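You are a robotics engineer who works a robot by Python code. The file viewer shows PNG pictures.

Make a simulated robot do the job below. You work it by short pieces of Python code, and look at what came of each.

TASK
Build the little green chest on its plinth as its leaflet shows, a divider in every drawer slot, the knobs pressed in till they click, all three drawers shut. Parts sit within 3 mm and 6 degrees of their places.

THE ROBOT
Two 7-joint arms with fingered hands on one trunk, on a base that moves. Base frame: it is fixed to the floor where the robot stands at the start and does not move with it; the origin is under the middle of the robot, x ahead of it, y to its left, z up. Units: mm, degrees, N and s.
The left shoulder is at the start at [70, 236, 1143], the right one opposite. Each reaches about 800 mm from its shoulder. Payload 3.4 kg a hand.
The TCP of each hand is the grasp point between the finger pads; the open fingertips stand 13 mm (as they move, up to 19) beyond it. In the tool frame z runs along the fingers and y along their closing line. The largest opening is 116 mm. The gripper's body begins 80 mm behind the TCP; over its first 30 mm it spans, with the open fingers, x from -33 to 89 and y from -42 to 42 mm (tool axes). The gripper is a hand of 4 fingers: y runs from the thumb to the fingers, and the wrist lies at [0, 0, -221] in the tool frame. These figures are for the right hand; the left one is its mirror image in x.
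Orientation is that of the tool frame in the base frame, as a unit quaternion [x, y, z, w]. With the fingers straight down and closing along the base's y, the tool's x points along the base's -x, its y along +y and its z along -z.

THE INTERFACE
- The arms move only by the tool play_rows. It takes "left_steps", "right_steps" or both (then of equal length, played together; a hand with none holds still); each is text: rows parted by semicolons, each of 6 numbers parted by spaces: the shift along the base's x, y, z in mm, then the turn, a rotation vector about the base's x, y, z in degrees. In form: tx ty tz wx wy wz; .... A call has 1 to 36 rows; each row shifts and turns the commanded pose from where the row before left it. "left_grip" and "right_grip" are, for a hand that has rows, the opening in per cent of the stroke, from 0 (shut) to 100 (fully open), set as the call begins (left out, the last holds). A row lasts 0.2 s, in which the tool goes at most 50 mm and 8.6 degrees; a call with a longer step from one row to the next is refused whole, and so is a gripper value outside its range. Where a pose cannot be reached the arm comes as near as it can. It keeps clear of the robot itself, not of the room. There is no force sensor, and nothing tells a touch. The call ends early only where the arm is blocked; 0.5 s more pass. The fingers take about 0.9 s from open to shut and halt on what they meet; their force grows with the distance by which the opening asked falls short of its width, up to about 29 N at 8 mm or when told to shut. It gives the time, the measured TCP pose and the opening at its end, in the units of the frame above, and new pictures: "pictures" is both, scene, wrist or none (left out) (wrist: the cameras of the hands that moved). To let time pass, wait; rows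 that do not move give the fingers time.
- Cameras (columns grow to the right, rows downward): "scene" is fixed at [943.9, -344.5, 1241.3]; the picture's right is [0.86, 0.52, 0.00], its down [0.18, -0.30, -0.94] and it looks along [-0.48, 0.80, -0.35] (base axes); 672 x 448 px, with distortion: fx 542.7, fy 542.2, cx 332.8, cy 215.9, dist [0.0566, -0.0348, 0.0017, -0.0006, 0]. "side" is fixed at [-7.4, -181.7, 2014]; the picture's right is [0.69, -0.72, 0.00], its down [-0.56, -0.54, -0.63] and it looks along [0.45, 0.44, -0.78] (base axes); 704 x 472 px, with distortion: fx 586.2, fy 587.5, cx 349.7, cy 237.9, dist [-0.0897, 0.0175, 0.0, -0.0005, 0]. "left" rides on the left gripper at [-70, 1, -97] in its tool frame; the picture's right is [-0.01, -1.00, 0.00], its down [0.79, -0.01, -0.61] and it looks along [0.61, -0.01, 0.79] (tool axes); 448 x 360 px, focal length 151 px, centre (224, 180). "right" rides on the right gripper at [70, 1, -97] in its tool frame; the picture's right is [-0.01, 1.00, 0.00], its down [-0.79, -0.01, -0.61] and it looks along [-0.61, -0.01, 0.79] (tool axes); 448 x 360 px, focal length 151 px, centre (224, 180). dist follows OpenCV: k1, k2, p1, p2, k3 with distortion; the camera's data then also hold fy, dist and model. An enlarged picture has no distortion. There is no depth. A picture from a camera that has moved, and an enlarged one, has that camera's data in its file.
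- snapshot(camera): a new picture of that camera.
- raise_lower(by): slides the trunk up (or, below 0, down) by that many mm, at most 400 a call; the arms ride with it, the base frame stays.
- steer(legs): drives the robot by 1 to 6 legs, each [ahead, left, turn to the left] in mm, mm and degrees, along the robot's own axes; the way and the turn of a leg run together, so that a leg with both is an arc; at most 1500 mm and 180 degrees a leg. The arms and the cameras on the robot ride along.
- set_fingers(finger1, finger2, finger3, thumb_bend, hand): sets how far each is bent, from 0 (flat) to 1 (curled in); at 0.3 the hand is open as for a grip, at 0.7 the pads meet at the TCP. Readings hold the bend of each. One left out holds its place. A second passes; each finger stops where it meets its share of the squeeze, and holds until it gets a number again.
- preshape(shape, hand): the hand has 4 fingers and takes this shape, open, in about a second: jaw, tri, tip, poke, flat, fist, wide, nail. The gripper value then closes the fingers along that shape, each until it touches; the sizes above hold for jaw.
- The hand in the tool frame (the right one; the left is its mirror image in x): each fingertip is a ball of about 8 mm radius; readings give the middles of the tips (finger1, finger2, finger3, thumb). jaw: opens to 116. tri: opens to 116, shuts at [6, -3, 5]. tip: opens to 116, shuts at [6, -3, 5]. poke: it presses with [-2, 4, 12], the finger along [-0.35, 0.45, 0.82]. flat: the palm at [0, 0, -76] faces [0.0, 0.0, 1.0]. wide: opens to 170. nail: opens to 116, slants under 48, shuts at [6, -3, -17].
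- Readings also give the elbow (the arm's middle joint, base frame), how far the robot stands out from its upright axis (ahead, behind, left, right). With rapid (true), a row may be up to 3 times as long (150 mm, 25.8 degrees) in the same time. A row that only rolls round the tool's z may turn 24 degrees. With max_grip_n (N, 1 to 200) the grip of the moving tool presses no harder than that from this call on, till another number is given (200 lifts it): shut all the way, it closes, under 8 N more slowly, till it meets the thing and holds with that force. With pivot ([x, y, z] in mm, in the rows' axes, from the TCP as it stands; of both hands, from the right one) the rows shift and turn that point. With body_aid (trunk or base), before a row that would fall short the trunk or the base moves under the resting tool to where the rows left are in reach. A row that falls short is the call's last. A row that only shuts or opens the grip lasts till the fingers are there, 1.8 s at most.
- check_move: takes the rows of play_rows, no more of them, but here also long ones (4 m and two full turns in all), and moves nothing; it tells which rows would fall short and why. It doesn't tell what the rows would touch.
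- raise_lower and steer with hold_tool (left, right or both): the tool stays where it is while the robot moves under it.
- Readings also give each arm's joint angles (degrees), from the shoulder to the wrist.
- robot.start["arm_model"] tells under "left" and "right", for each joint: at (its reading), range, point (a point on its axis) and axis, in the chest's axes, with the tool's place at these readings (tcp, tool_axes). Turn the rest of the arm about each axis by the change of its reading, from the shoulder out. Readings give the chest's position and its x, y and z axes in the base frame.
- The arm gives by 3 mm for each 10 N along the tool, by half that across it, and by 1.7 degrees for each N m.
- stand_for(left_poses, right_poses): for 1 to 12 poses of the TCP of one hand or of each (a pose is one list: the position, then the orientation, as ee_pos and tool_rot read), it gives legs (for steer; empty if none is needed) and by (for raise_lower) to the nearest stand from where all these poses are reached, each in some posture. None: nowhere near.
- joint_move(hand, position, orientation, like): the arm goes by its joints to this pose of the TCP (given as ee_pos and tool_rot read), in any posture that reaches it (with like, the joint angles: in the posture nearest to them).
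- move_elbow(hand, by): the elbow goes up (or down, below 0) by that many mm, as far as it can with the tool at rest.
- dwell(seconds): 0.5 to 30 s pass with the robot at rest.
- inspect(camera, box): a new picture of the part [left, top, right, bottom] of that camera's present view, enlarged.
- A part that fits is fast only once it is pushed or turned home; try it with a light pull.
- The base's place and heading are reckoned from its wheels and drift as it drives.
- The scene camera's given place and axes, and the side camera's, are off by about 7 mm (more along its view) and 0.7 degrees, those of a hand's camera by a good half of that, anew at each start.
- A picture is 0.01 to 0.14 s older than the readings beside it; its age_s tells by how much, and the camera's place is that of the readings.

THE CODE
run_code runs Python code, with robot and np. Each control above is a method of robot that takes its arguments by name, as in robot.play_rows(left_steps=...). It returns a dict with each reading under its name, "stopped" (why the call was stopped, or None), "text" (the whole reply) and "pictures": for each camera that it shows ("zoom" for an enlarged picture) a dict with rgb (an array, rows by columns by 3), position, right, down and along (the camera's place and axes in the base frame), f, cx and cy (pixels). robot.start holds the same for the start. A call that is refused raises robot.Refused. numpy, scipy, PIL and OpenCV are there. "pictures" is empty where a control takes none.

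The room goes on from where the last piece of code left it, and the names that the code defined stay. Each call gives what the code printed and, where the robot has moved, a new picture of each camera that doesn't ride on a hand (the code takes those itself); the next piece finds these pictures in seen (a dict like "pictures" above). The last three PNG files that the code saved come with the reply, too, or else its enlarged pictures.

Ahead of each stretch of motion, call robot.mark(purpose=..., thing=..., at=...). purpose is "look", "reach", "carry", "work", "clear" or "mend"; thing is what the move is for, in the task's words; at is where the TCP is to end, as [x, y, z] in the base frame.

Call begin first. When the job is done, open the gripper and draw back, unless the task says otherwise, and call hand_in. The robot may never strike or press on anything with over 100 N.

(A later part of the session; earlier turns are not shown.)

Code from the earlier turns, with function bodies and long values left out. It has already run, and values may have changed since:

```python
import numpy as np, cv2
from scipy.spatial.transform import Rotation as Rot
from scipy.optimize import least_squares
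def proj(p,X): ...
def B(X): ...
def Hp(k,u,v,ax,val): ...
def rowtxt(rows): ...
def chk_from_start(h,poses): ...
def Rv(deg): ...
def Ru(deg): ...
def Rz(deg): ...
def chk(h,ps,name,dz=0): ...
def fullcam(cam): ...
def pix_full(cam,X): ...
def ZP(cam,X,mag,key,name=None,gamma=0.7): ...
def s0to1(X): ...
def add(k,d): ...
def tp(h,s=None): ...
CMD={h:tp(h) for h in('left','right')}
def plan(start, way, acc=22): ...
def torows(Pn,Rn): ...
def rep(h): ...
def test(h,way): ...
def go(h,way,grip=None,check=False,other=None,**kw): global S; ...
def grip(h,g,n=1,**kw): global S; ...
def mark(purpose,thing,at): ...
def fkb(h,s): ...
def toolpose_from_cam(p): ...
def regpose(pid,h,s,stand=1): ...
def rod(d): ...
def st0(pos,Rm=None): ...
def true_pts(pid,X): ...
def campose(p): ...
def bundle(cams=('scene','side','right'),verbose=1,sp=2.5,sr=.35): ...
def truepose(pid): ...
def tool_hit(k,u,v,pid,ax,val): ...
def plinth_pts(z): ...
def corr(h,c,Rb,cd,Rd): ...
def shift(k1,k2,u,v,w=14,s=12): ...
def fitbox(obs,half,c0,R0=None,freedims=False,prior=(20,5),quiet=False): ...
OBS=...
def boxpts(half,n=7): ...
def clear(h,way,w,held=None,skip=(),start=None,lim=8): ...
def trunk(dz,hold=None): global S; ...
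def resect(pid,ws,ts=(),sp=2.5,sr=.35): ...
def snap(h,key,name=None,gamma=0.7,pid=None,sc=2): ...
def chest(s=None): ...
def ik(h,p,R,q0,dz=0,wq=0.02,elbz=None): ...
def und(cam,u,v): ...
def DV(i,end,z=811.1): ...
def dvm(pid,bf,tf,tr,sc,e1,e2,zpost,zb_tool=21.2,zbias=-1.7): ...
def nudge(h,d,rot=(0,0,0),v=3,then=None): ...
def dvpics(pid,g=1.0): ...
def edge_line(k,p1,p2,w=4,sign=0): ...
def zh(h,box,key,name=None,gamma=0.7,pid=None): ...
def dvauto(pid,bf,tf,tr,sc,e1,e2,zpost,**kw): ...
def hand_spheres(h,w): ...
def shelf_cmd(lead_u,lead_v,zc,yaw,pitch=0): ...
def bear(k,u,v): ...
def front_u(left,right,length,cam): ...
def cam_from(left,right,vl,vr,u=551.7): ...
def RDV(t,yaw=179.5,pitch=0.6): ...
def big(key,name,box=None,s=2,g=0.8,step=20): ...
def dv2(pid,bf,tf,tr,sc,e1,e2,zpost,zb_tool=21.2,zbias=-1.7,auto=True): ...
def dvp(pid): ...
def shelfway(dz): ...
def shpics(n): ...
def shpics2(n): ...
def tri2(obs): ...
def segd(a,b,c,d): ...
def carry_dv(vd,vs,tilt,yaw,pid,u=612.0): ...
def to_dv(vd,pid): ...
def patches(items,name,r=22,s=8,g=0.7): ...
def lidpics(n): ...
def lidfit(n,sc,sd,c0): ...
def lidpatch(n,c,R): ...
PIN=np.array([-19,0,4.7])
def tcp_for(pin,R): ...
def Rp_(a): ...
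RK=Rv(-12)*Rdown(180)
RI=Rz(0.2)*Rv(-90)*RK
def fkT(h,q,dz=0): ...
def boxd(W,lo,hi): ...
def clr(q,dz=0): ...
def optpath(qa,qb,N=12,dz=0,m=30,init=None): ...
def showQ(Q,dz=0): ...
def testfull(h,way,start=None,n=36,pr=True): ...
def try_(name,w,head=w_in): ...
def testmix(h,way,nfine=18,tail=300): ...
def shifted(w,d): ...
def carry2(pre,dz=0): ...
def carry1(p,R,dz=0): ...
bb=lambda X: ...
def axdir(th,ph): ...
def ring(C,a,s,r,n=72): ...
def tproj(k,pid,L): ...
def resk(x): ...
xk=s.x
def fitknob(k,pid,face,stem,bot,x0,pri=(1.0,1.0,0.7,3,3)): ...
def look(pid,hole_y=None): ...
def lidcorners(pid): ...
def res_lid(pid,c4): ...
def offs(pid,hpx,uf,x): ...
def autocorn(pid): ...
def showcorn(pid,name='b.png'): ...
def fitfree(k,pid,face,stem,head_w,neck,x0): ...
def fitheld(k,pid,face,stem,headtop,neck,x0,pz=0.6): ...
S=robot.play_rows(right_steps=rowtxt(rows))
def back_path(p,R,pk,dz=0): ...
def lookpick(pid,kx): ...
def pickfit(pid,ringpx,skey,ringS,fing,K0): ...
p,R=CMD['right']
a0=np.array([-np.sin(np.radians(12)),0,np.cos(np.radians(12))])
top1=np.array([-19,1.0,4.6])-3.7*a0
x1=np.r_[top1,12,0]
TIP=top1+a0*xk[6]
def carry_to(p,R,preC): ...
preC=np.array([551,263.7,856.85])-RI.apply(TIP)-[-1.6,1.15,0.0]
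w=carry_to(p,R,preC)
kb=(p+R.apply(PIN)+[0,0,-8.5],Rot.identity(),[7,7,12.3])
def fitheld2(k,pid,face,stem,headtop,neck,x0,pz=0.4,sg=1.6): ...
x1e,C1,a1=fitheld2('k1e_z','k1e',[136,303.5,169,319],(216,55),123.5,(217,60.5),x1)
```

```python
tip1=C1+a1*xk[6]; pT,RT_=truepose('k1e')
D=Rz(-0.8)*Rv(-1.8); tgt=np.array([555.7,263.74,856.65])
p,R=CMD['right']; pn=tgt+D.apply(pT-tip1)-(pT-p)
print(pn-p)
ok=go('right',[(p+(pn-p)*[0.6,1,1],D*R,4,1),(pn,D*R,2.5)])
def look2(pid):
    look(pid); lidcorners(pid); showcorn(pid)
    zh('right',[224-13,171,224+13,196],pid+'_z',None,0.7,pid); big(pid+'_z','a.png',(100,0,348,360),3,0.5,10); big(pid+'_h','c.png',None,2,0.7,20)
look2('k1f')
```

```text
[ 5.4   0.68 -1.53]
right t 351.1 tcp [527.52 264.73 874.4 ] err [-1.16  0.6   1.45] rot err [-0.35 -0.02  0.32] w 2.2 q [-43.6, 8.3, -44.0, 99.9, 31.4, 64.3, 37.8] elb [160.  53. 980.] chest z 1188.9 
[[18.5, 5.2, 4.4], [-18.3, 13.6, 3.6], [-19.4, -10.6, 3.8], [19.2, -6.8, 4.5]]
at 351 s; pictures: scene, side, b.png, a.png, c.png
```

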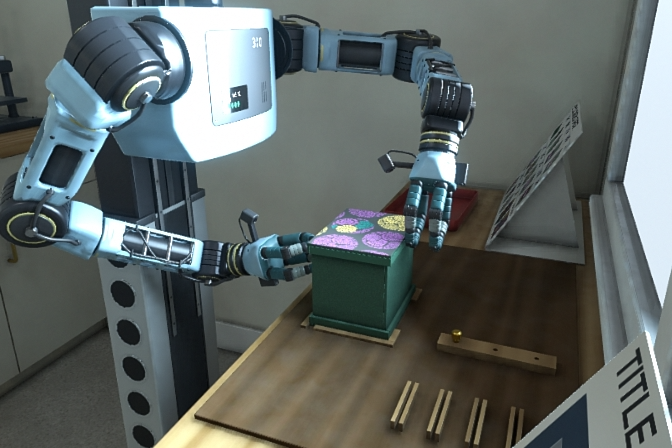

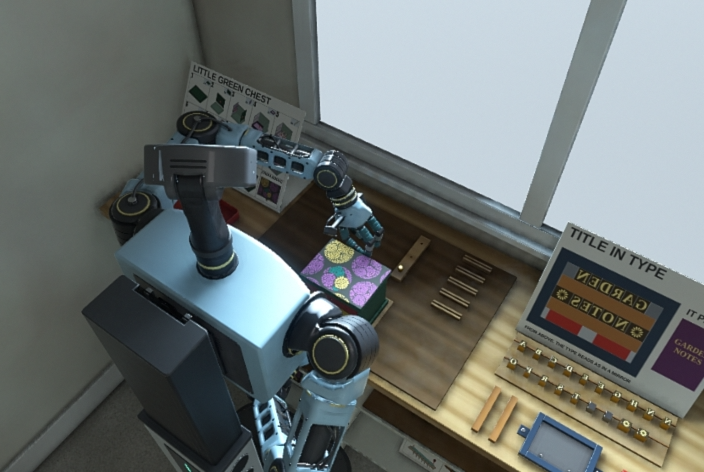

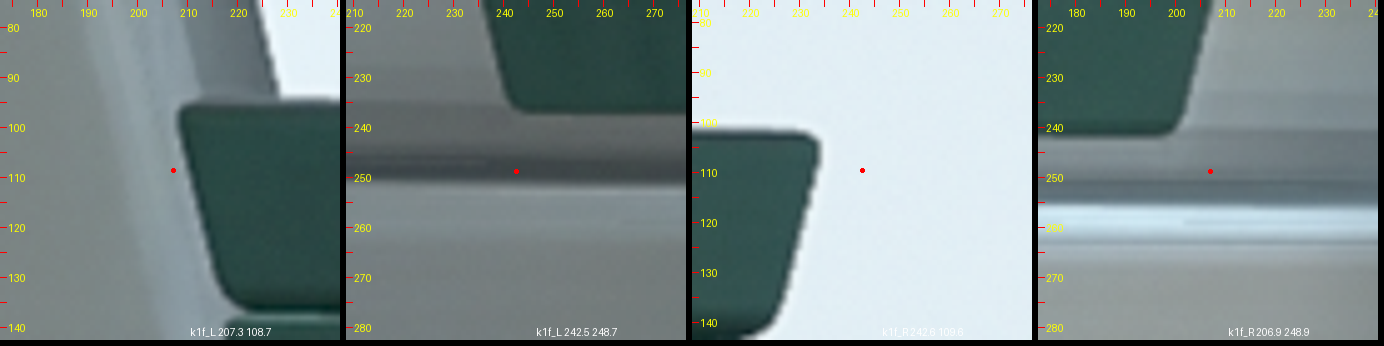

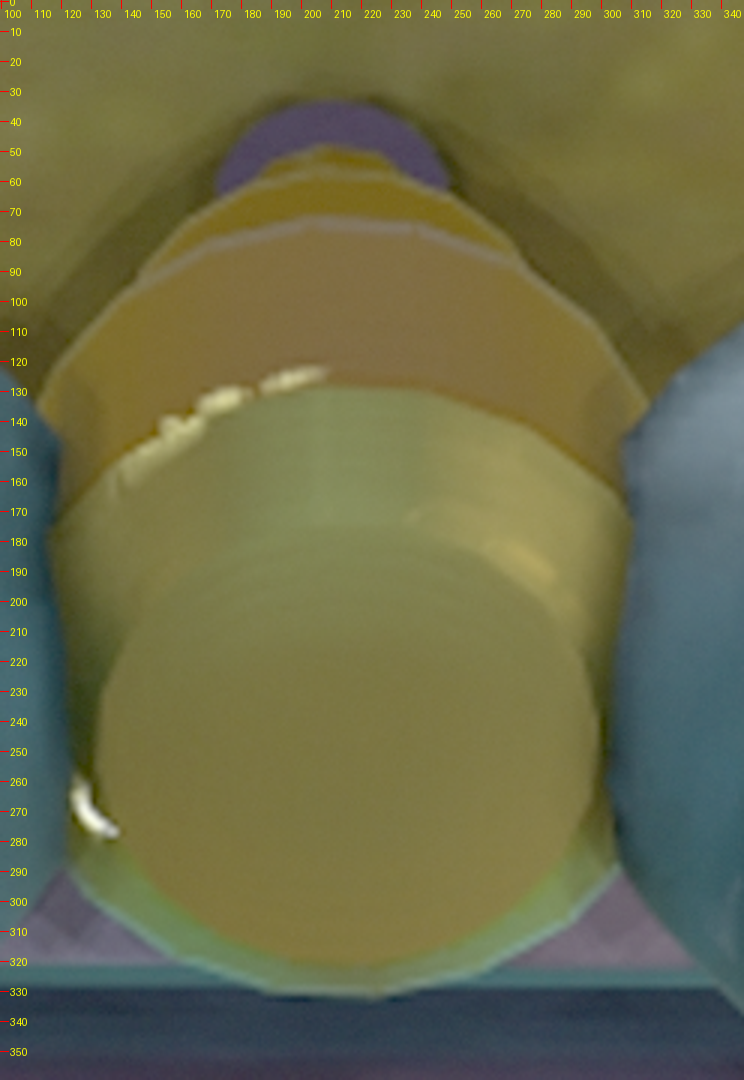

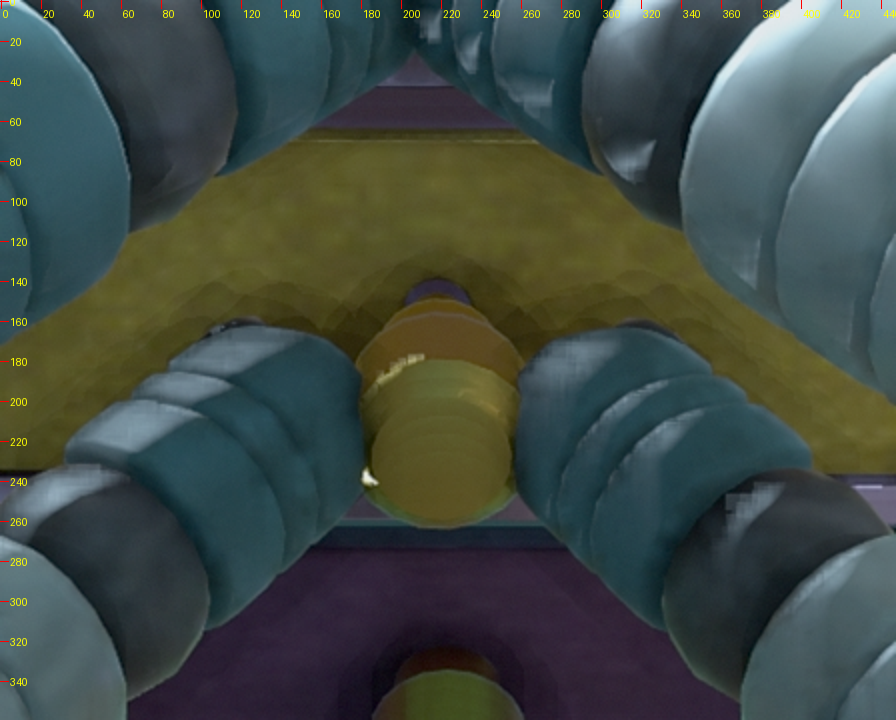

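```python
res_lid('k1f',[(207,94.7),(241.7,237),(235.7,101.5),(200.7,242)])
x1f,C1,a1=fitheld2('k1f_z','k1f',[131.5,299,173,321],(209,47.5),127,(210.5,55.5),x1e)
for uf in (556.3,557.0): 
    h_=Hp('k1f_z',210.5,32,0,uf)-[0,0,2.92]; print(uf,'hole',h_,'to hole',h_-(C1+a1*xk[6]),'edges',Hp('k1f_h',220,69.5,0,uf)[2],Hp('k1f_h',430,236,0,uf)[2],Hp('k1f_h',15,234,0,uf)[2])
ZP('scene',bb([612,200,860]),3.0,'k1f_s')
def chestshift(k0,k1):
    out=[]
    for X in ([550,179.7,929.6],[680,179.7,929.6],[680,179.5,803.65],[550,179.5,803.65],[692,170,790]):
        c_=proj(k0,bb(X)); d,q=shift(k0,k1,*c_); J=np.stack([proj(k0,bb(np.array(X)+e))-c_ for e in ([1,0,0],[0,0,1])],1); out.append(np.linalg.solve(J,d).round(1).tolist())
    print('du,dz  lidF lidB plB plF stop',out)
chestshift('k2p_s','k1f_s')
```

```text
k1f [-1.13 -0.49 -1.27 -0.2  -0.03 -0.06] [[-0.1, 1.1], [-0.1, -0.9], [0.4, 0.7], [-0.2, -0.9]]
knob [-18.12   1.25   0.8   12.03  -1.69] [ 0.2 -0.2  0.3 -0.5 -0.   0.1  0.1 -0.   0.  -0.3]
top [531.49 262.79 855.74] axis [1.   0.02 0.03] pitch 1.8 tip [556.05 263.38 856.51] shoulder [548.67 263.2  856.28]
s 3.71 pin off [ 0.01 -0.11 -0.11] true-CMD [-2.28  0.11  0.18]
556.3 hole [556.3  263.29 857.  ] to hole [ 0.25 -0.09  0.49] edges 871.9372054493365 842.2538168152099 841.9802770033607
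557.0 hole [557.   263.29 856.73] to hole [ 0.95 -0.09  0.22] edges 871.7267197944188 841.8956541683968 841.6207534763236
du,dz  lidF lidB plB plF stop [[-0.6, -0.1], [0.1, 0.0], [0.0, 0.0], [-0.0, 0.0], [-0.0, 0.0]]
at 351 s; pictures: 1087_zoom.png
```

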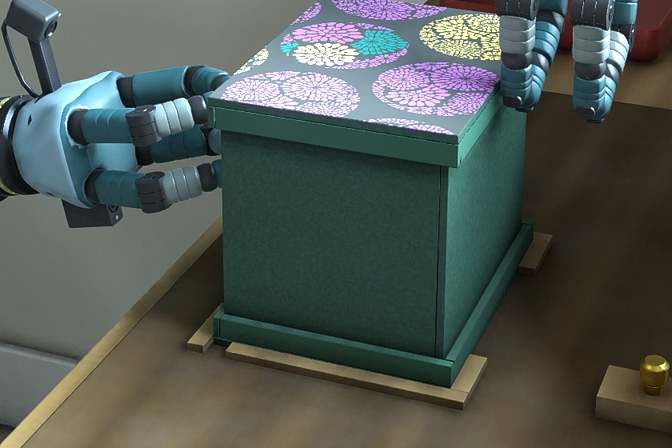

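```python
def press(d,dl,prof,**kw):
    global S
    prof=np.array(prof,float)[:,None]; rows=np.zeros((len(prof),6)); rl=rows.copy()
    rows[:,:3]=B(np.array(d,float))*prof; rl[:,:3]=B(np.array([dl,0,0.]))*prof
    S=robot.play_rows(right_steps=rowtxt(rows),left_steps=rowtxt(rl),**kw)
    CMD['right']=(CMD['right'][0]+d,CMD['right'][1]); CMD['left']=(CMD['left'][0]+[dl,0,0],CMD['left'][1]); rep('right'); rep('left')
mark('work','knob',CMD['right'][0]+[9,0,0])
press([10,0.4,1.3],-3.0,[0,.2,.3,.3,.2],max_grip_n=200)
look2('k1g'); ZP('scene',bb([612,200,860]),3.0,'k1g_s'); chestshift('k1f_s','k1g_s')
```

```text
right t 352.5 tcp [534.74 263.65 874.7 ] err [-3.93 -0.88  0.45] rot err [-0.38  0.31  0.08] w 3.7 q [-43.1, 7.9, -43.6, 100.4, 31.9, 63.0, 37.3] elb [159.  54. 975.] chest z 1189.4 
left t 352.5 tcp [707.46 262.73 927.5 ] err [ 0.66 -2.27  1.  ] rot err [ 0.   -0.12 -0.01] w 5.2 q [86.2, 26.6, -97.0, 98.4, 95.3, -55.4, -21.7] elb [ 585.  644. 1169.] chest z 1189.4 
[[19.3, 4.3, 4.0], [-18.1, 11.3, 4.2], [-19.2, -10.0, 4.9], [19.5, -4.8, 3.9]]
du,dz  lidF lidB plB plF stop [[-2.1, -2.1], [0.2, 0.1], [0.0, 0.0], [-0.0, -0.0], [0.0, -0.0]]
at 353 s; pictures: scene, side, b.png, a.png, c.png
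```

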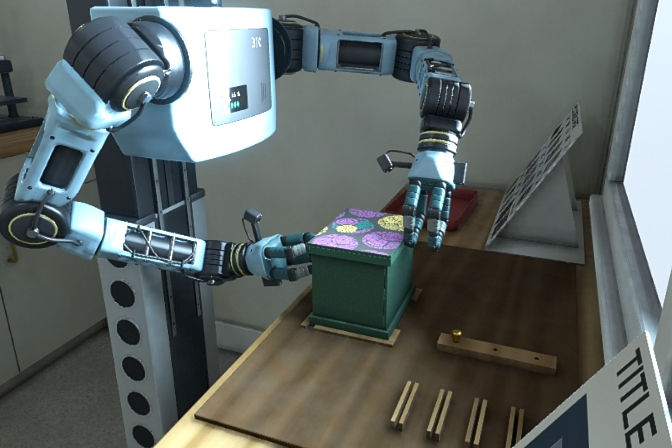

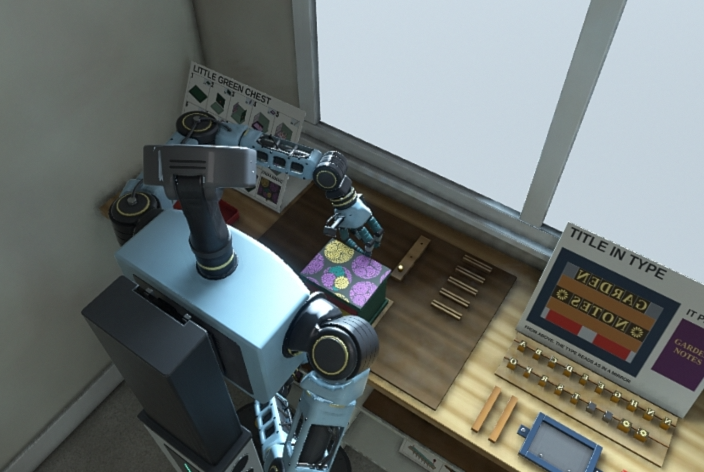

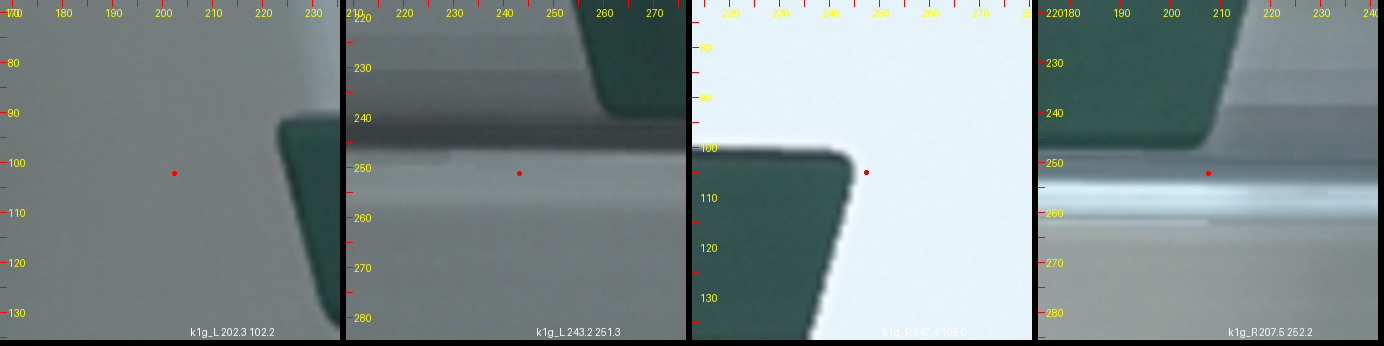

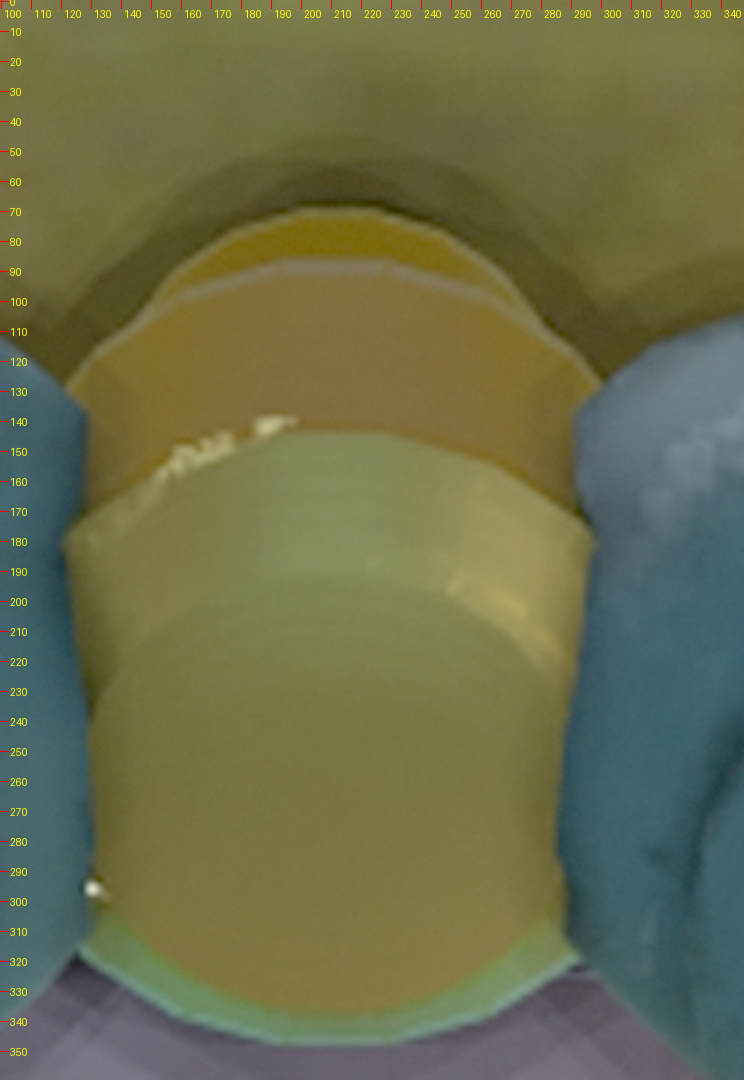

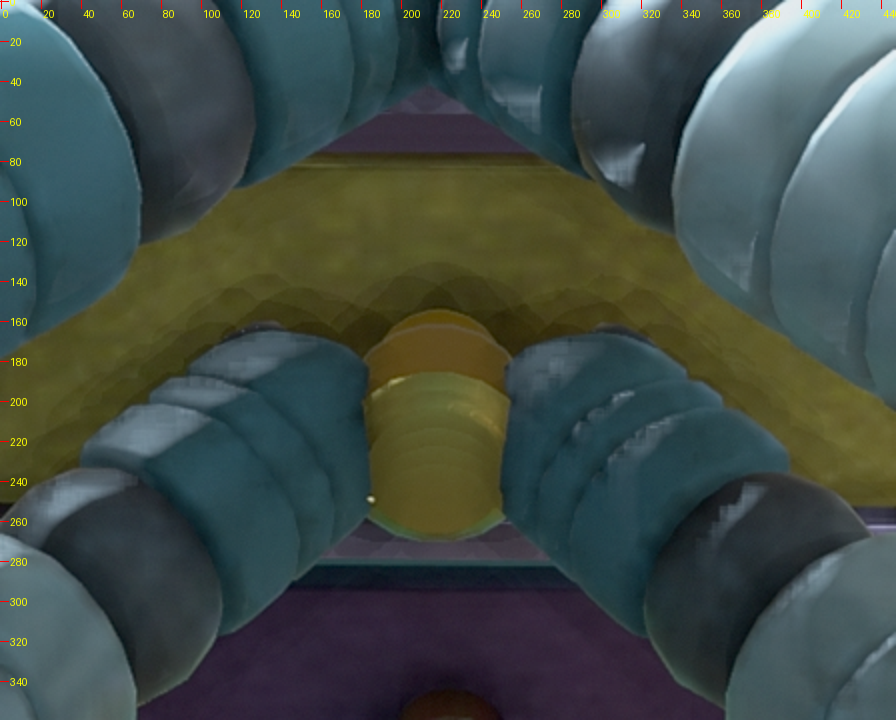

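```python
res_lid('k1g',[(221.7,90.7),(260,240.3),(246.3,100.3),(206.7,247.3)])
def fitheld3(k,pid,fx,fy,headtop,neck,bot,x0,pz=0.6,sg=1.6):
    def r_(x):
        C=x[:3]; a=axdir(x[3],x[4]); r=[]
        q=tproj(k,pid,ring(C,a,0,xk[7])); r+=[(q[:,0].mean()-fx)/sg,(q[:,1].min()-fy[0])/sg,(q[:,1].max()-fy[1])/sg]
        q=tproj(k,pid,ring(C,a,2,7)); r+=[(q[:,1].min()-headtop)/sg/1.5,(q[:,1].max()-bot)/sg/1.5]
        q=tproj(k,pid,ring(C,a,xk[5],5)); r+=[(q[:,1].min()-neck[1])/sg/1.5,(q[:,0].mean()-neck[0])/sg/1.5,(x[2]-x0[2])/pz]
        return np.array(r)
    s=least_squares(r_,x0[:5]); x=s.x; print('knob',x,r_(x).round(1))
    pT,RT_=truepose(pid); a=RT_.apply(axdir(*x[3:5])); C=pT+RT_.apply(x[:3]); print('top',C,'axis',a,'pitch',np.degrees(np.arcsin(a[2])).round(1),'tip',C+a*xk[6],'shoulder',C+a*xk[5])
    pin=pT+RT_.apply([-19,x[1],4.4]); d=pin-C; print('s',round(d@a,2),'pin off',d-(d@a)*a,'true-CMD',pT-CMD['right'][0]); return x,C,a
x0=x1f.copy(); x0[2]-=1.3
x1g,C1,a1=fitheld3('k1g_z','k1g',209,(190,338.5),143,(211.5,67.5),348,x0)
for uf in (557.0,558.0): print(uf,'edges',Hp('k1g_h',220,82,0,uf)[2],Hp('k1g_h',430,253.3,0,uf)[2],Hp('k1g_h',10,250.5,0,uf)[2])
```

```text
k1g [-2.14  0.91 -1.02 -0.25 -0.05  0.03] [[-0.3, 1.0], [0.1, -0.8], [0.1, 0.7], [0.0, -0.9]]
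knob [-18.15   0.89  -0.71  11.65  -0.25] [ 0.   0.2 -0.7  0.2  0.3  0.2  0.  -0.3]
top [536.15 263.44 855.88] axis [ 1.   -0.    0.03] pitch 1.9 tip [560.71 263.34 856.69] shoulder [553.34 263.37 856.44]
s 5.17 pin off [-0.01 -0.02  0.2 ] true-CMD [-6.08  0.03 -0.57]
557.0 edges 871.9987964875261 842.1181989861614 842.0249073578093
558.0 edges 871.6773723405034 841.5754056467496 841.4814228711597
at 353 s; pictures: none, as the robot has not moved
```

```python
press([8.5,0.0,0.9],-1.7,[.35,.35,.3])
look2('k1h'); ZP('scene',bb([612,200,860]),3.0,'k1h_s'); chestshift('k1f_s','k1h_s')
```

```text
right t 353.7 tcp [538.71 264.42 875.7 ] err [-8.46 -0.11  0.55] rot err [-0.45  0.48  0.15] w 4.1 q [-42.7, 7.6, -43.3, 100.6, 32.3, 61.9, 37.0] elb [164.  58. 976.] chest z 1188.7 
left t 353.7 tcp [704.99 263.13 928.3 ] err [-0.11 -1.87  1.8 ] rot err [-0.   -0.17 -0.23] w 3.5 q [86.2, 26.7, -97.0, 98.6, 95.2, -55.4, -21.7] elb [ 586.  642. 1168.] chest z 1188.7 
[[19.3, 4.3, 4.0], [-19.7, 11.8, 4.5], [-19.3, -9.6, 3.5], [19.5, -4.8, 3.9]]
du,dz  lidF lidB plB plF stop [[-3.9, -3.9], [0.1, 0.1], [0.1, 0.0], [0.0, -0.0], [0.0, -0.0]]
at 354 s; pictures: scene, side, b.png, a.png, c.png
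```

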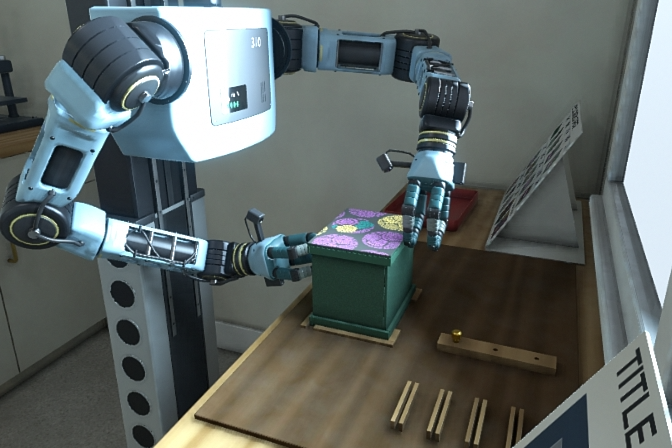

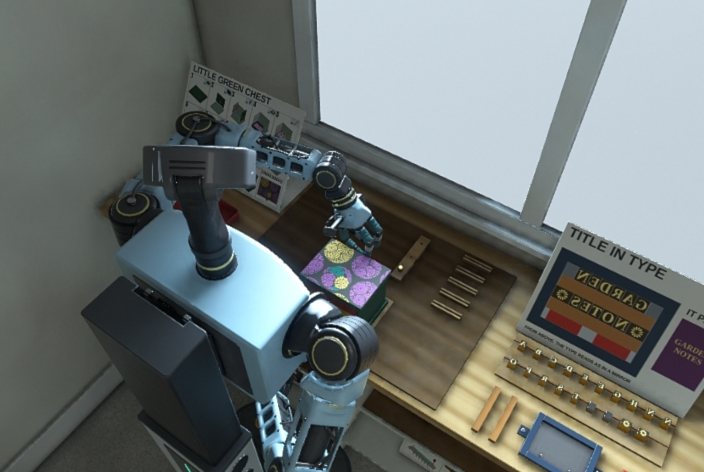

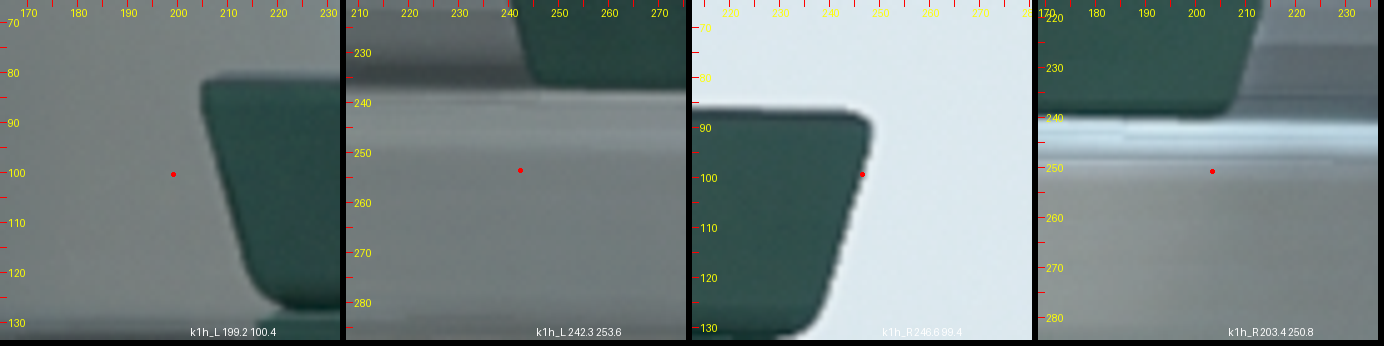

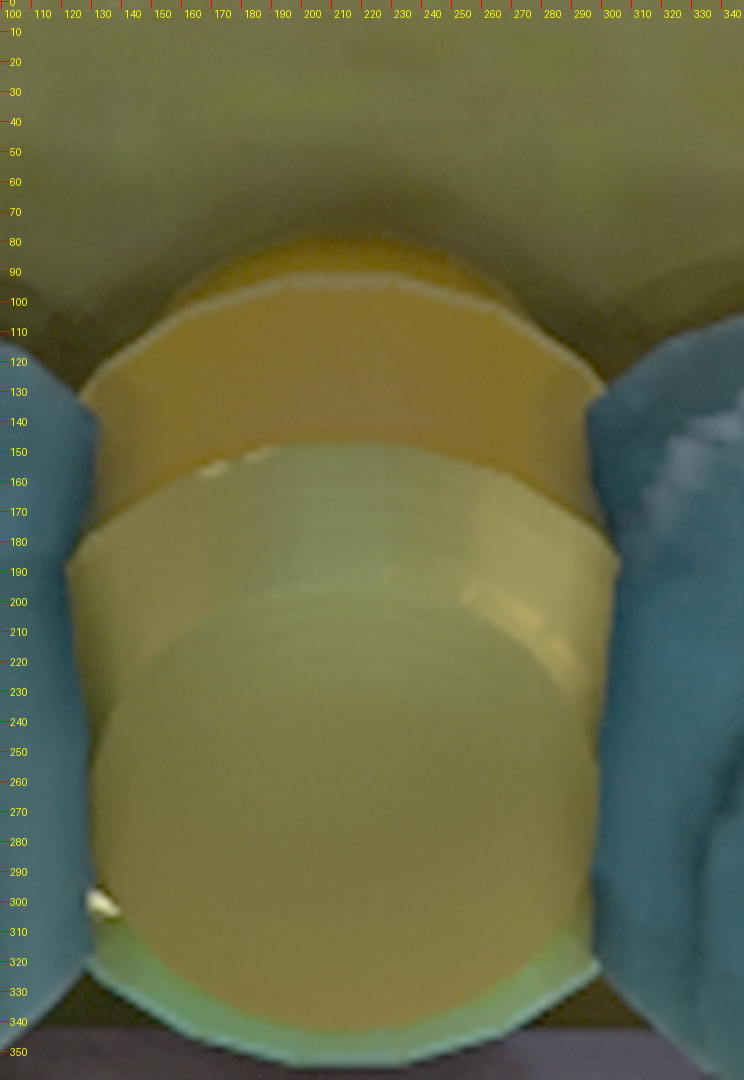

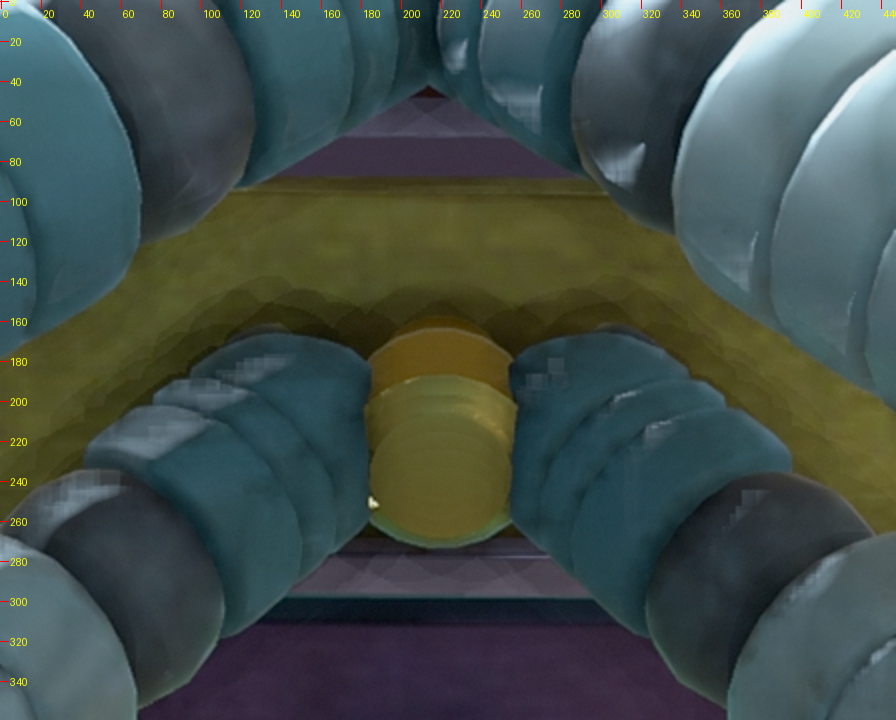

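```python
res_lid('k1h',[(203.3,80.3),(245,237.3),(250,86.5),(206.3,240)])
x0=x1g.copy(); x0[2]-=0.6
x1h,C1,a1=fitheld3('k1h_z','k1h',214.5,(195,343.5),146.5,(214.5,77),355,x0)
for uf in (557.0,558.0): print(uf,'edges',Hp('k1h_h',220,95.5,0,uf)[2],Hp('k1h_z',320,342,0,uf)[2])
```

```text
k1h [-0.7   0.31 -1.68 -0.22 -0.05 -0.01] [[-0.4, 1.3], [0.2, -1.2], [0.1, 0.8], [0.0, -0.9]]
knob [-18.09   1.22  -1.22  12.91  -0.67] [ 0.  -0.4 -0.   0.5  0.4 -0.2 -0.   0.1]
top [540.99 263.26 856.16] axis [1.   0.   0.01] pitch 0.5 tip [565.57 263.36 856.35] shoulder [558.19 263.33 856.3 ]
s 5.68 pin off [-0.   -0.06  0.37] true-CMD [-9.16  0.2  -1.12]
557.0 edges 871.917453691561 842.2550231540235
558.0 edges 871.5764933265544 841.6849091098439
at 354 s; pictures: none, as the robot has not moved
```

```python
def press2(rs,ls,**kw):
    global S
    n=len(rs); rows=np.zeros((n,6)); rl=rows.copy()
    rows[:,:3]=B(np.array([[x,0,0.] for x in rs])); rl[:,:3]=B(np.array([[x,0,0.] for x in ls]))
    S=robot.play_rows(right_steps=rowtxt(rows),left_steps=rowtxt(rl),**kw)
    CMD['right']=(CMD['right'][0]+[sum(rs),0,0],CMD['right'][1]); CMD['left']=(CMD['left'][0]+[sum(ls),0,0],CMD['left'][1]); rep('right'); rep('left')
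mark('work','knob',CMD['right'][0]+[-12,0,0])
press2([-3.5,-3.5,-3,-2],[2.0,2.0,0.7,0],max_grip_n=10)
look2('k1i'); ZP('scene',bb([612,200,860]),3.0,'k1i_s'); chestshift('k1f_s','k1i_s')
```

```text
right t 354.9 tcp [535.39 265.16 875.6 ] err [0.22 0.64 0.45] rot err [-0.32  0.14  0.16] w 3.0 q [-43.1, 8.0, -43.7, 100.5, 31.8, 63.1, 37.4] elb [163.  57. 975.] chest z 1188.7 
left t 354.9 tcp [708.31 264.21 927.7 ] err [-1.49 -0.79  1.2 ] rot err [0.02 0.13 0.04] w 5.2 q [86.1, 26.5, -96.9, 98.2, 95.4, -55.5, -21.7] elb [ 585.  645. 1170.] chest z 1188.7 
[[19.4, 5.1, 3.3], [-18.8, 12.5, 4.9], [-19.1, -11.4, 4.3], [19.3, -6.3, 3.5]]
du,dz  lidF lidB plB plF stop [[-1.0, -0.8], [0.1, 0.0], [0.0, 0.0], [0.0, -0.0], [0.0, -0.0]]
at 355 s; pictures: scene, side, b.png, a.png, c.png
```

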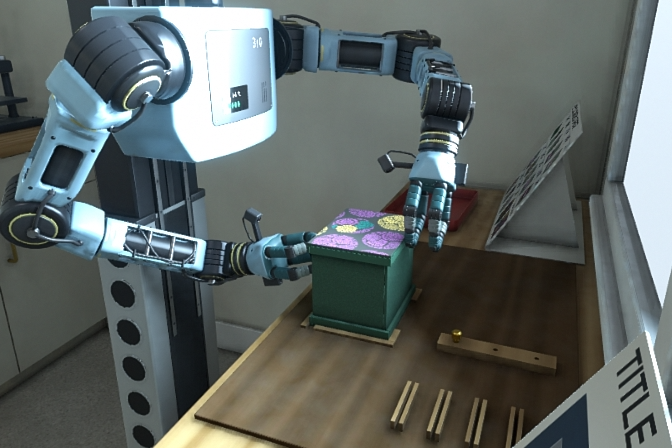

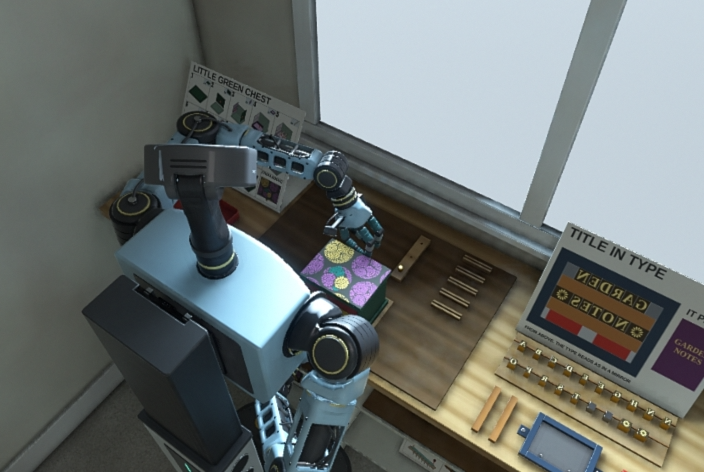

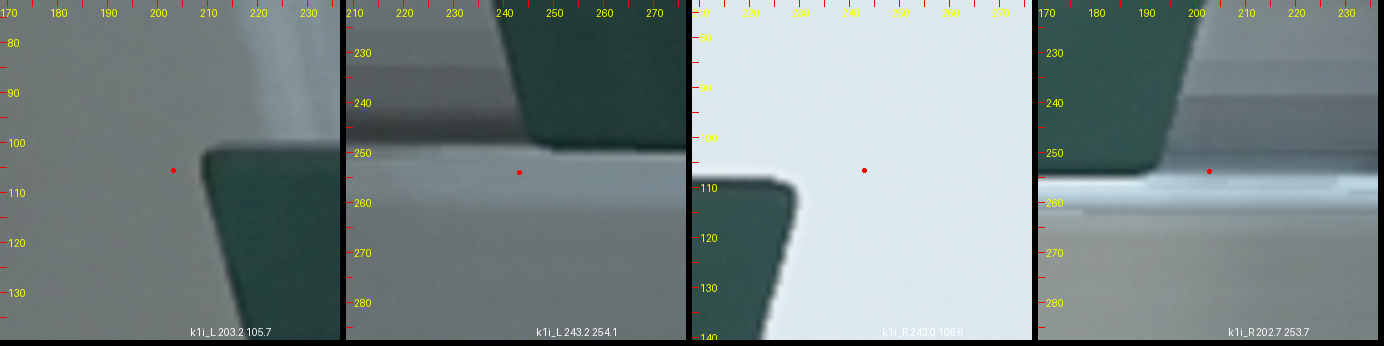

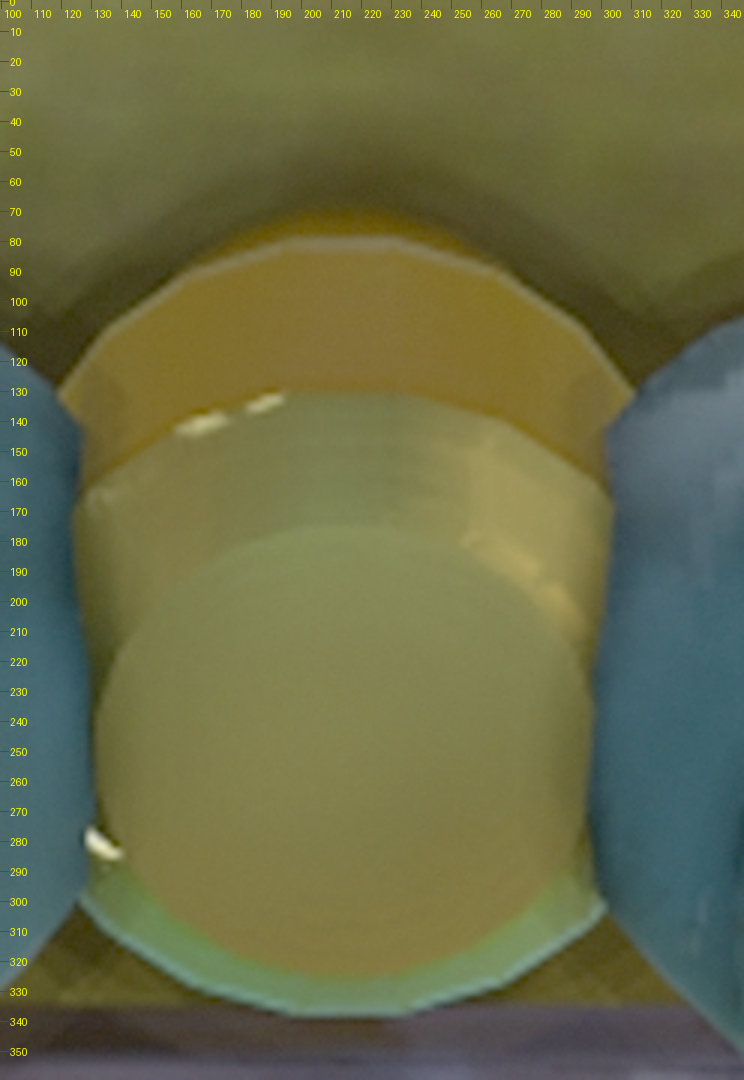

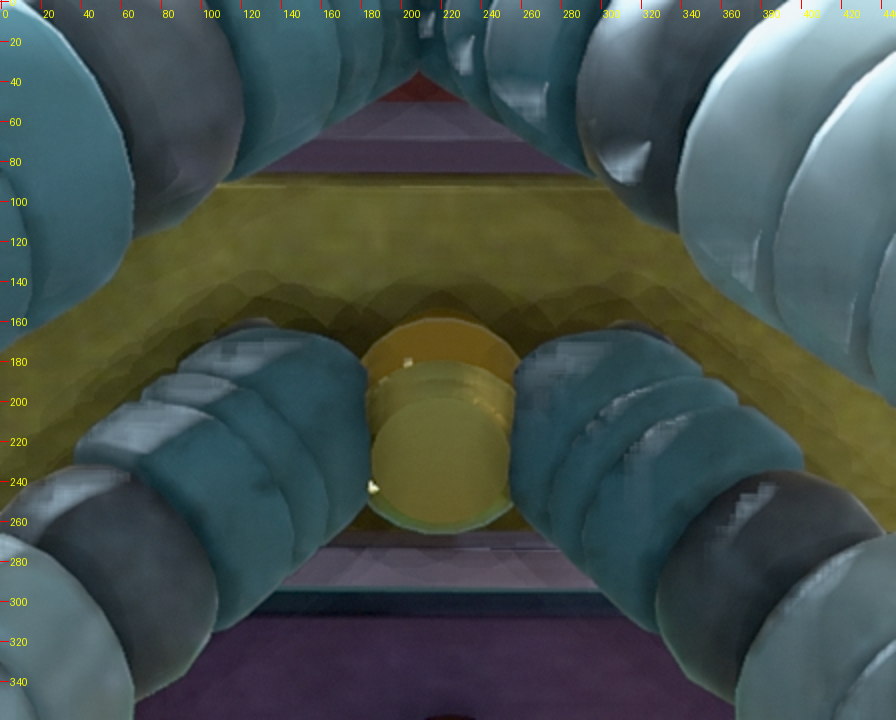

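```python
res_lid('k1i',[(207.5,100.5),(246,250),(231,108),(192,254.7)])
x0=x1h.copy(); x0[2]+=1.0
x1i,C1,a1=fitheld3('k1i_z','k1i',214,(174.5,325.5),130,(214,69),339,x0)
for uf in (555.0,556,557.0): print(uf,'edges',Hp('k1i_h',220,92.3,0,uf)[2],Hp('k1i_z',320,334,0,uf)[2])
print('shelf edge',Hp('k1h_h',220,276,2,841.6),Hp('k1i_h',220,272,2,841.6),'purple top',Hp('k1h_h',220,311.5,2,834.0),Hp('k1i_h',220,306.5,2,834.0))
print('yel bottom',Hp('k1h_z',320,342,2,841.7),Hp('k1i_z',320,334,2,841.7))
```

```text
k1i [-1.4  -0.5  -0.27 -0.22 -0.08 -0.06] [[-0.2, 1.2], [0.1, -1.0], [0.4, 0.7], [-0.2, -0.9]]
knob [-17.74   1.18   0.06  14.96  -0.69] [-0.  -0.1  0.3 -0.4  0.5 -0.3 -0.   0.5]
top [538.25 263.28 858.12] axis [ 1.    0.   -0.02] pitch -1.2 tip [562.82 263.36 857.59] shoulder [555.44 263.33 857.75]
s 4.52 pin off [-0.   -0.06 -0.1 ] true-CMD [-1.19  0.13  0.18]
555.0 edges 873.1747611414163 843.2570571115004
556 edges 872.8447042660101 842.6998869046313
557.0 edges 872.514647390604 842.1427166977622
shelf edge [555.58 263.2  841.6 ] [555.55 263.21 841.6 ] purple top [556.92 263.14 834.  ] [557.01 263.17 834.  ]
yel bottom [557.97 255.97 841.7 ] [557.79 255.78 841.7 ]
at 355 s; pictures: none, as the robot has not moved
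```

```python
p,R=CMD['right']
mark('work','drawer',p+[4.6,0,-1.3])
ok=go('right',[(p+[4.6,0,-1.3],R,2.5)])
look('k1j'); big('k1j_h','c.png',None,2,0.7,20)
print('chest'); ZP('scene',bb([612,200,860]),3.0,'k1j_s'); chestshift('k1f_s','k1j_s')
p,R=CMD['right']
mark('clear','knob',[513,259,877])
ok=go('right',[(p+[-2.6,0,0],R,1.4,0.3),(p+[-14,0,0.5],R,12,4),((513,259,877),Rz(6)*Rp_(88),24)],grip=15.3,max_grip_n=200,check=True)
look('k1k'); big('k1k_h','a.png',None,2,0.7,20); big('k1k_w','b.png',None,2,0.7,20)
```

```text
right t 356.0 tcp [536.61 265.17 873.6 ] err [-3.16  0.64 -0.25] rot err [-0.33 -0.02  0.16] w 2.7 q [-42.6, 7.8, -43.5, 100.1, 32.0, 62.9, 37.6] elb [164.  55. 974.] chest z 1188.7 
[[19.4, 5.1, 3.3], [-18.8, 12.5, 4.9], [-19.1, -11.4, 4.3], [19.3, -6.3, 3.5]]
chest
du,dz  lidF lidB plB plF stop [[0.1, -0.2], [0.2, 0.1], [0.0, 0.0], [0.0, -0.0], [0.0, -0.0]]
right t 357.7 tcp [512.47 258.89 878.8 ] err [-0.53 -0.11  1.8 ] rot err [-0.27  0.02 -0.06] w 25.1 q [-48.0, 15.3, -44.1, 107.7, 32.8, 58.1, 38.3] elb [146.  20. 995.] chest z 1187.7 
[[19.0, 20.4, 5.2], [-19.1, 20.3, 5.3], [-19.4, -20.0, 5.3], [18.6, -21.5, 4.5]]
at 358 s; pictures: scene, side, c.png, a.png, b.png
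```

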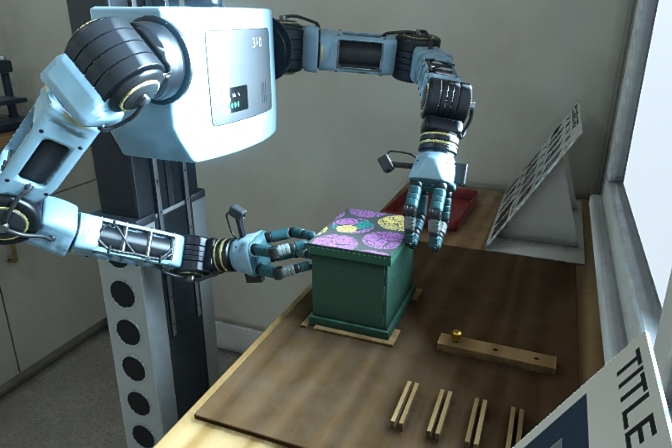

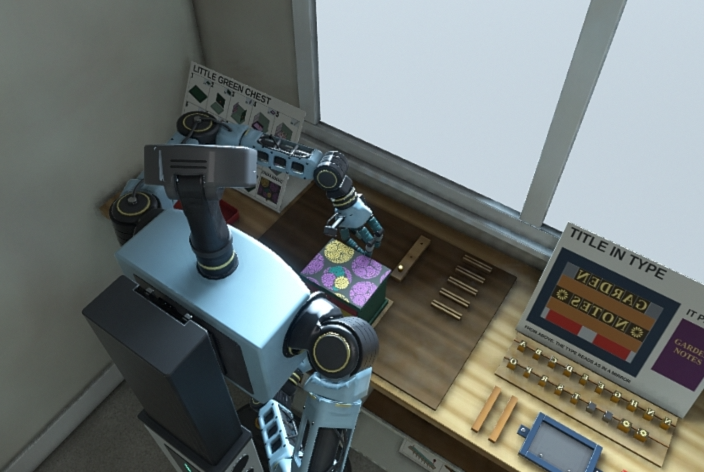

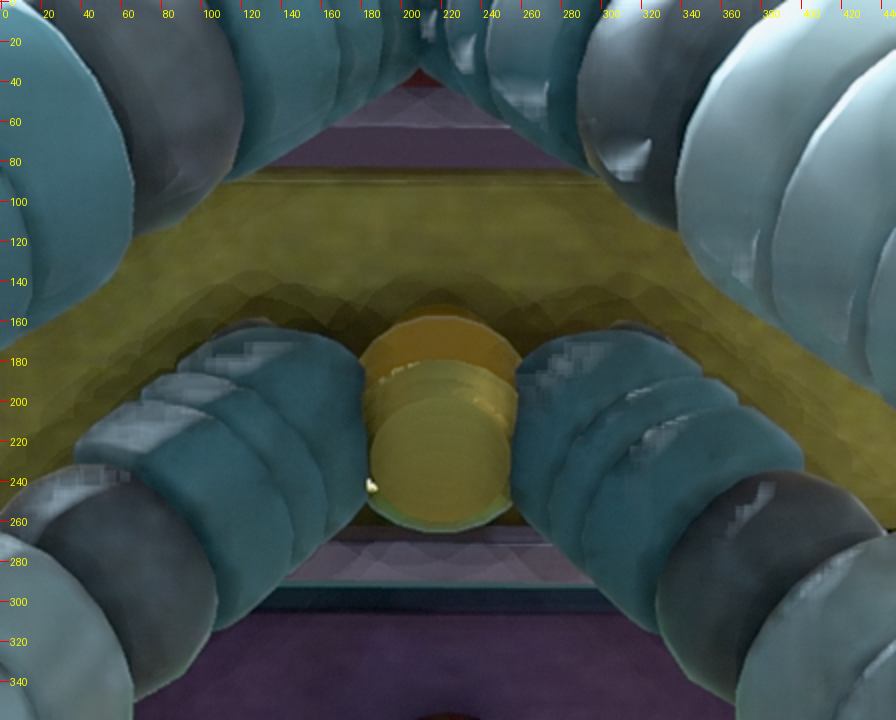

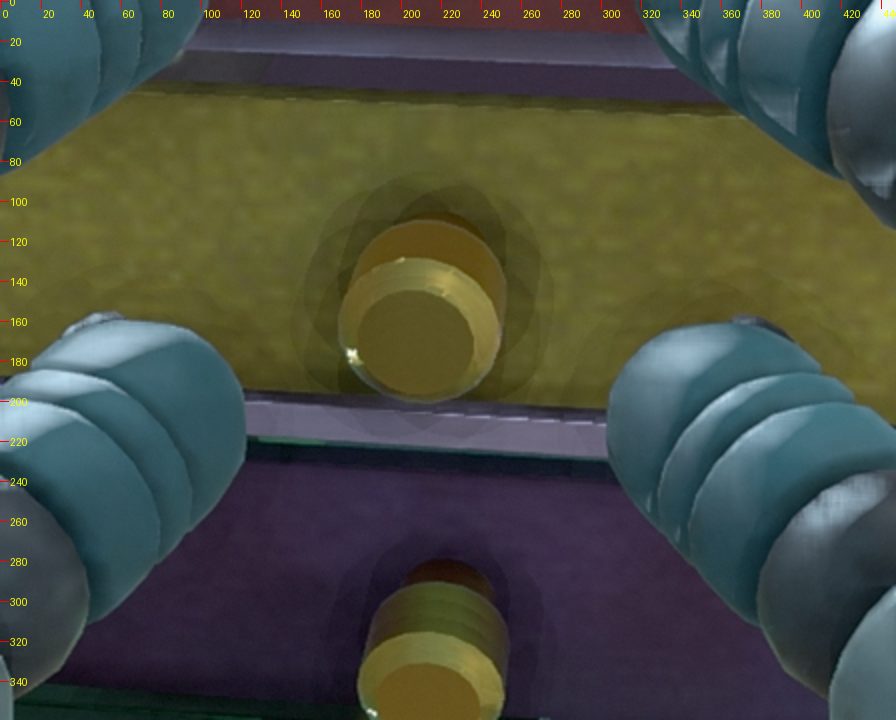

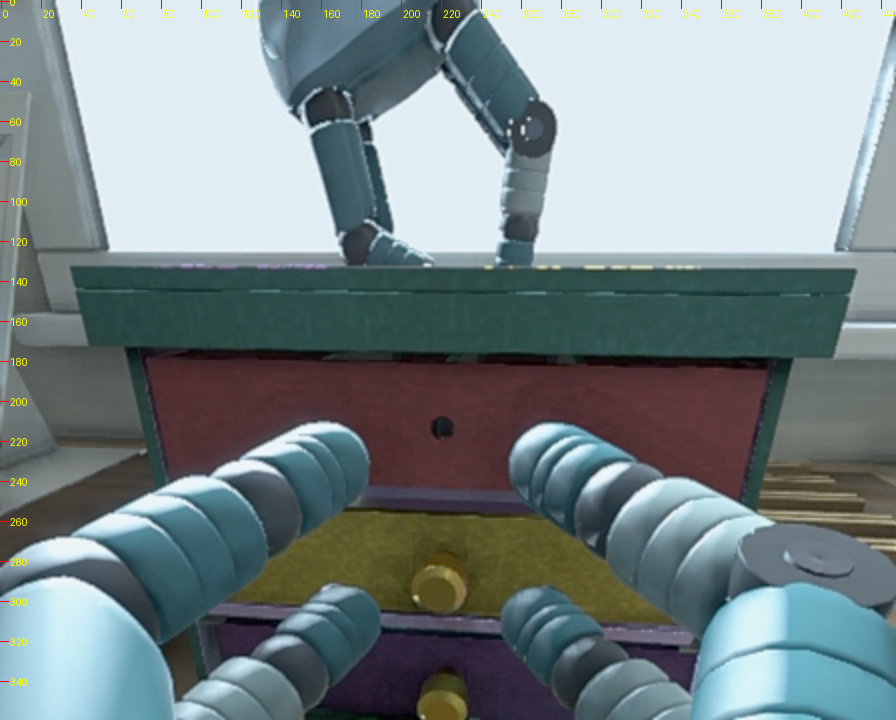

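```python
OBS.pop('kn1'); OBS['knobY']=([539,256,849],[557,271,864]); OBS['kn0']=([769,197,799],[783,212,815])
pk0=np.array([849.4-55.5,204.3,820.3])
def handgap(pr,Rr,wr,pl,Rl,wl):
    a=hand_spheres('right',wr); b=hand_spheres('left',wl); A=pr+Rr.apply(a[:,:3]); Bq=pl+Rl.apply(b[:,:3])
    d=np.linalg.norm(A[:,None]-Bq[None],axis=2)-a[:,3][:,None]-b[:,3][None]; i,j=np.unravel_index(d.argmin(),d.shape); return round(d.min(),1),a[i].round(0),b[j].round(0)
pl,Rl=CMD['left']
for dv in (0,20,35,50):
    print(dv,[handgap(pk0+[0,0,dz],RK,26,pl+[-1.5,dv-1,0],Rl,5)[0] for dz in (0,16,28,42)],handgap(pk0,RK,26,pl+[-1.5,dv-1,0],Rl,5)[1:])
p,R=CMD['right']
def back2(p,R,pk):
    z=p[2]
    return [((508,178,z-4),Rz(35)*Rp_(83),44,30),((512,122,z-8),Rz(42)*Rp_(79),44,30),((650,108,866),Rz(40)*Rp_(60),46,60),((pk[0]-18,125,868),Rz(20)*Rp_(26),46,40),(pk+[-1,-8,40],RK,40,18),(pk+[0,0,16],RK,20)]
wb=back2(p,R,pk0); test('right',wb); clear('right',wb,26,lim=20)
Pn,Rn=plan(CMD['right'],wb); print([handgap(Pn[i],Rn[i],26,pl+[-1.5,-1,0],Rl,5)[0] for i in range(len(Pn)-9,len(Pn))])
print(ik('right',pk0,RK,np.array([30,-2,-22,85,8,-100,112.])))
```

```text
0 [np.float64(7.0), np.float64(5.9), np.float64(4.9), np.float64(3.7)] (array([ -21.,  -30., -120.,   12.]), array([19., 16., -3.,  9.]))
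20 [np.float64(22.5), np.float64(20.6), np.float64(19.5), np.float64(18.2)] (array([ -21.,  -30., -120.,   12.]), array([19., 16., -3.,  9.]))
35 [np.float64(36.0), np.float64(33.9), np.float64(32.7), np.float64(31.5)] (array([ -21.,  -30., -120.,   12.]), array([19., 16., -3.,  9.]))
50 [np.float64(50.1), np.float64(47.8), np.float64(46.7), np.float64(45.5)] (array([ -21.,  -30., -120.,   12.]), array([19., 16., -3.,  9.]))
20 rows
every row is in reach
20 rows; close: ['hand-sideR 18.2 @17%', 'hand-yellowIn 16.1 @16%', 'hand-kn0 9.9 @100%', 'hand-knobY 13.4 @2%']
[np.float64(85.3), np.float64(76.5), np.float64(68.9), np.float64(60.1), np.float64(48.1), np.float64(31.1), np.float64(13.1), np.float64(7.0), np.float64(5.9)]
(array([  27.,   -0.,  -23.,   86.,    6., -100.,  114.]), 0.0, array([479.,  85., 955.]))
at 358 s; pictures: scene, side
```

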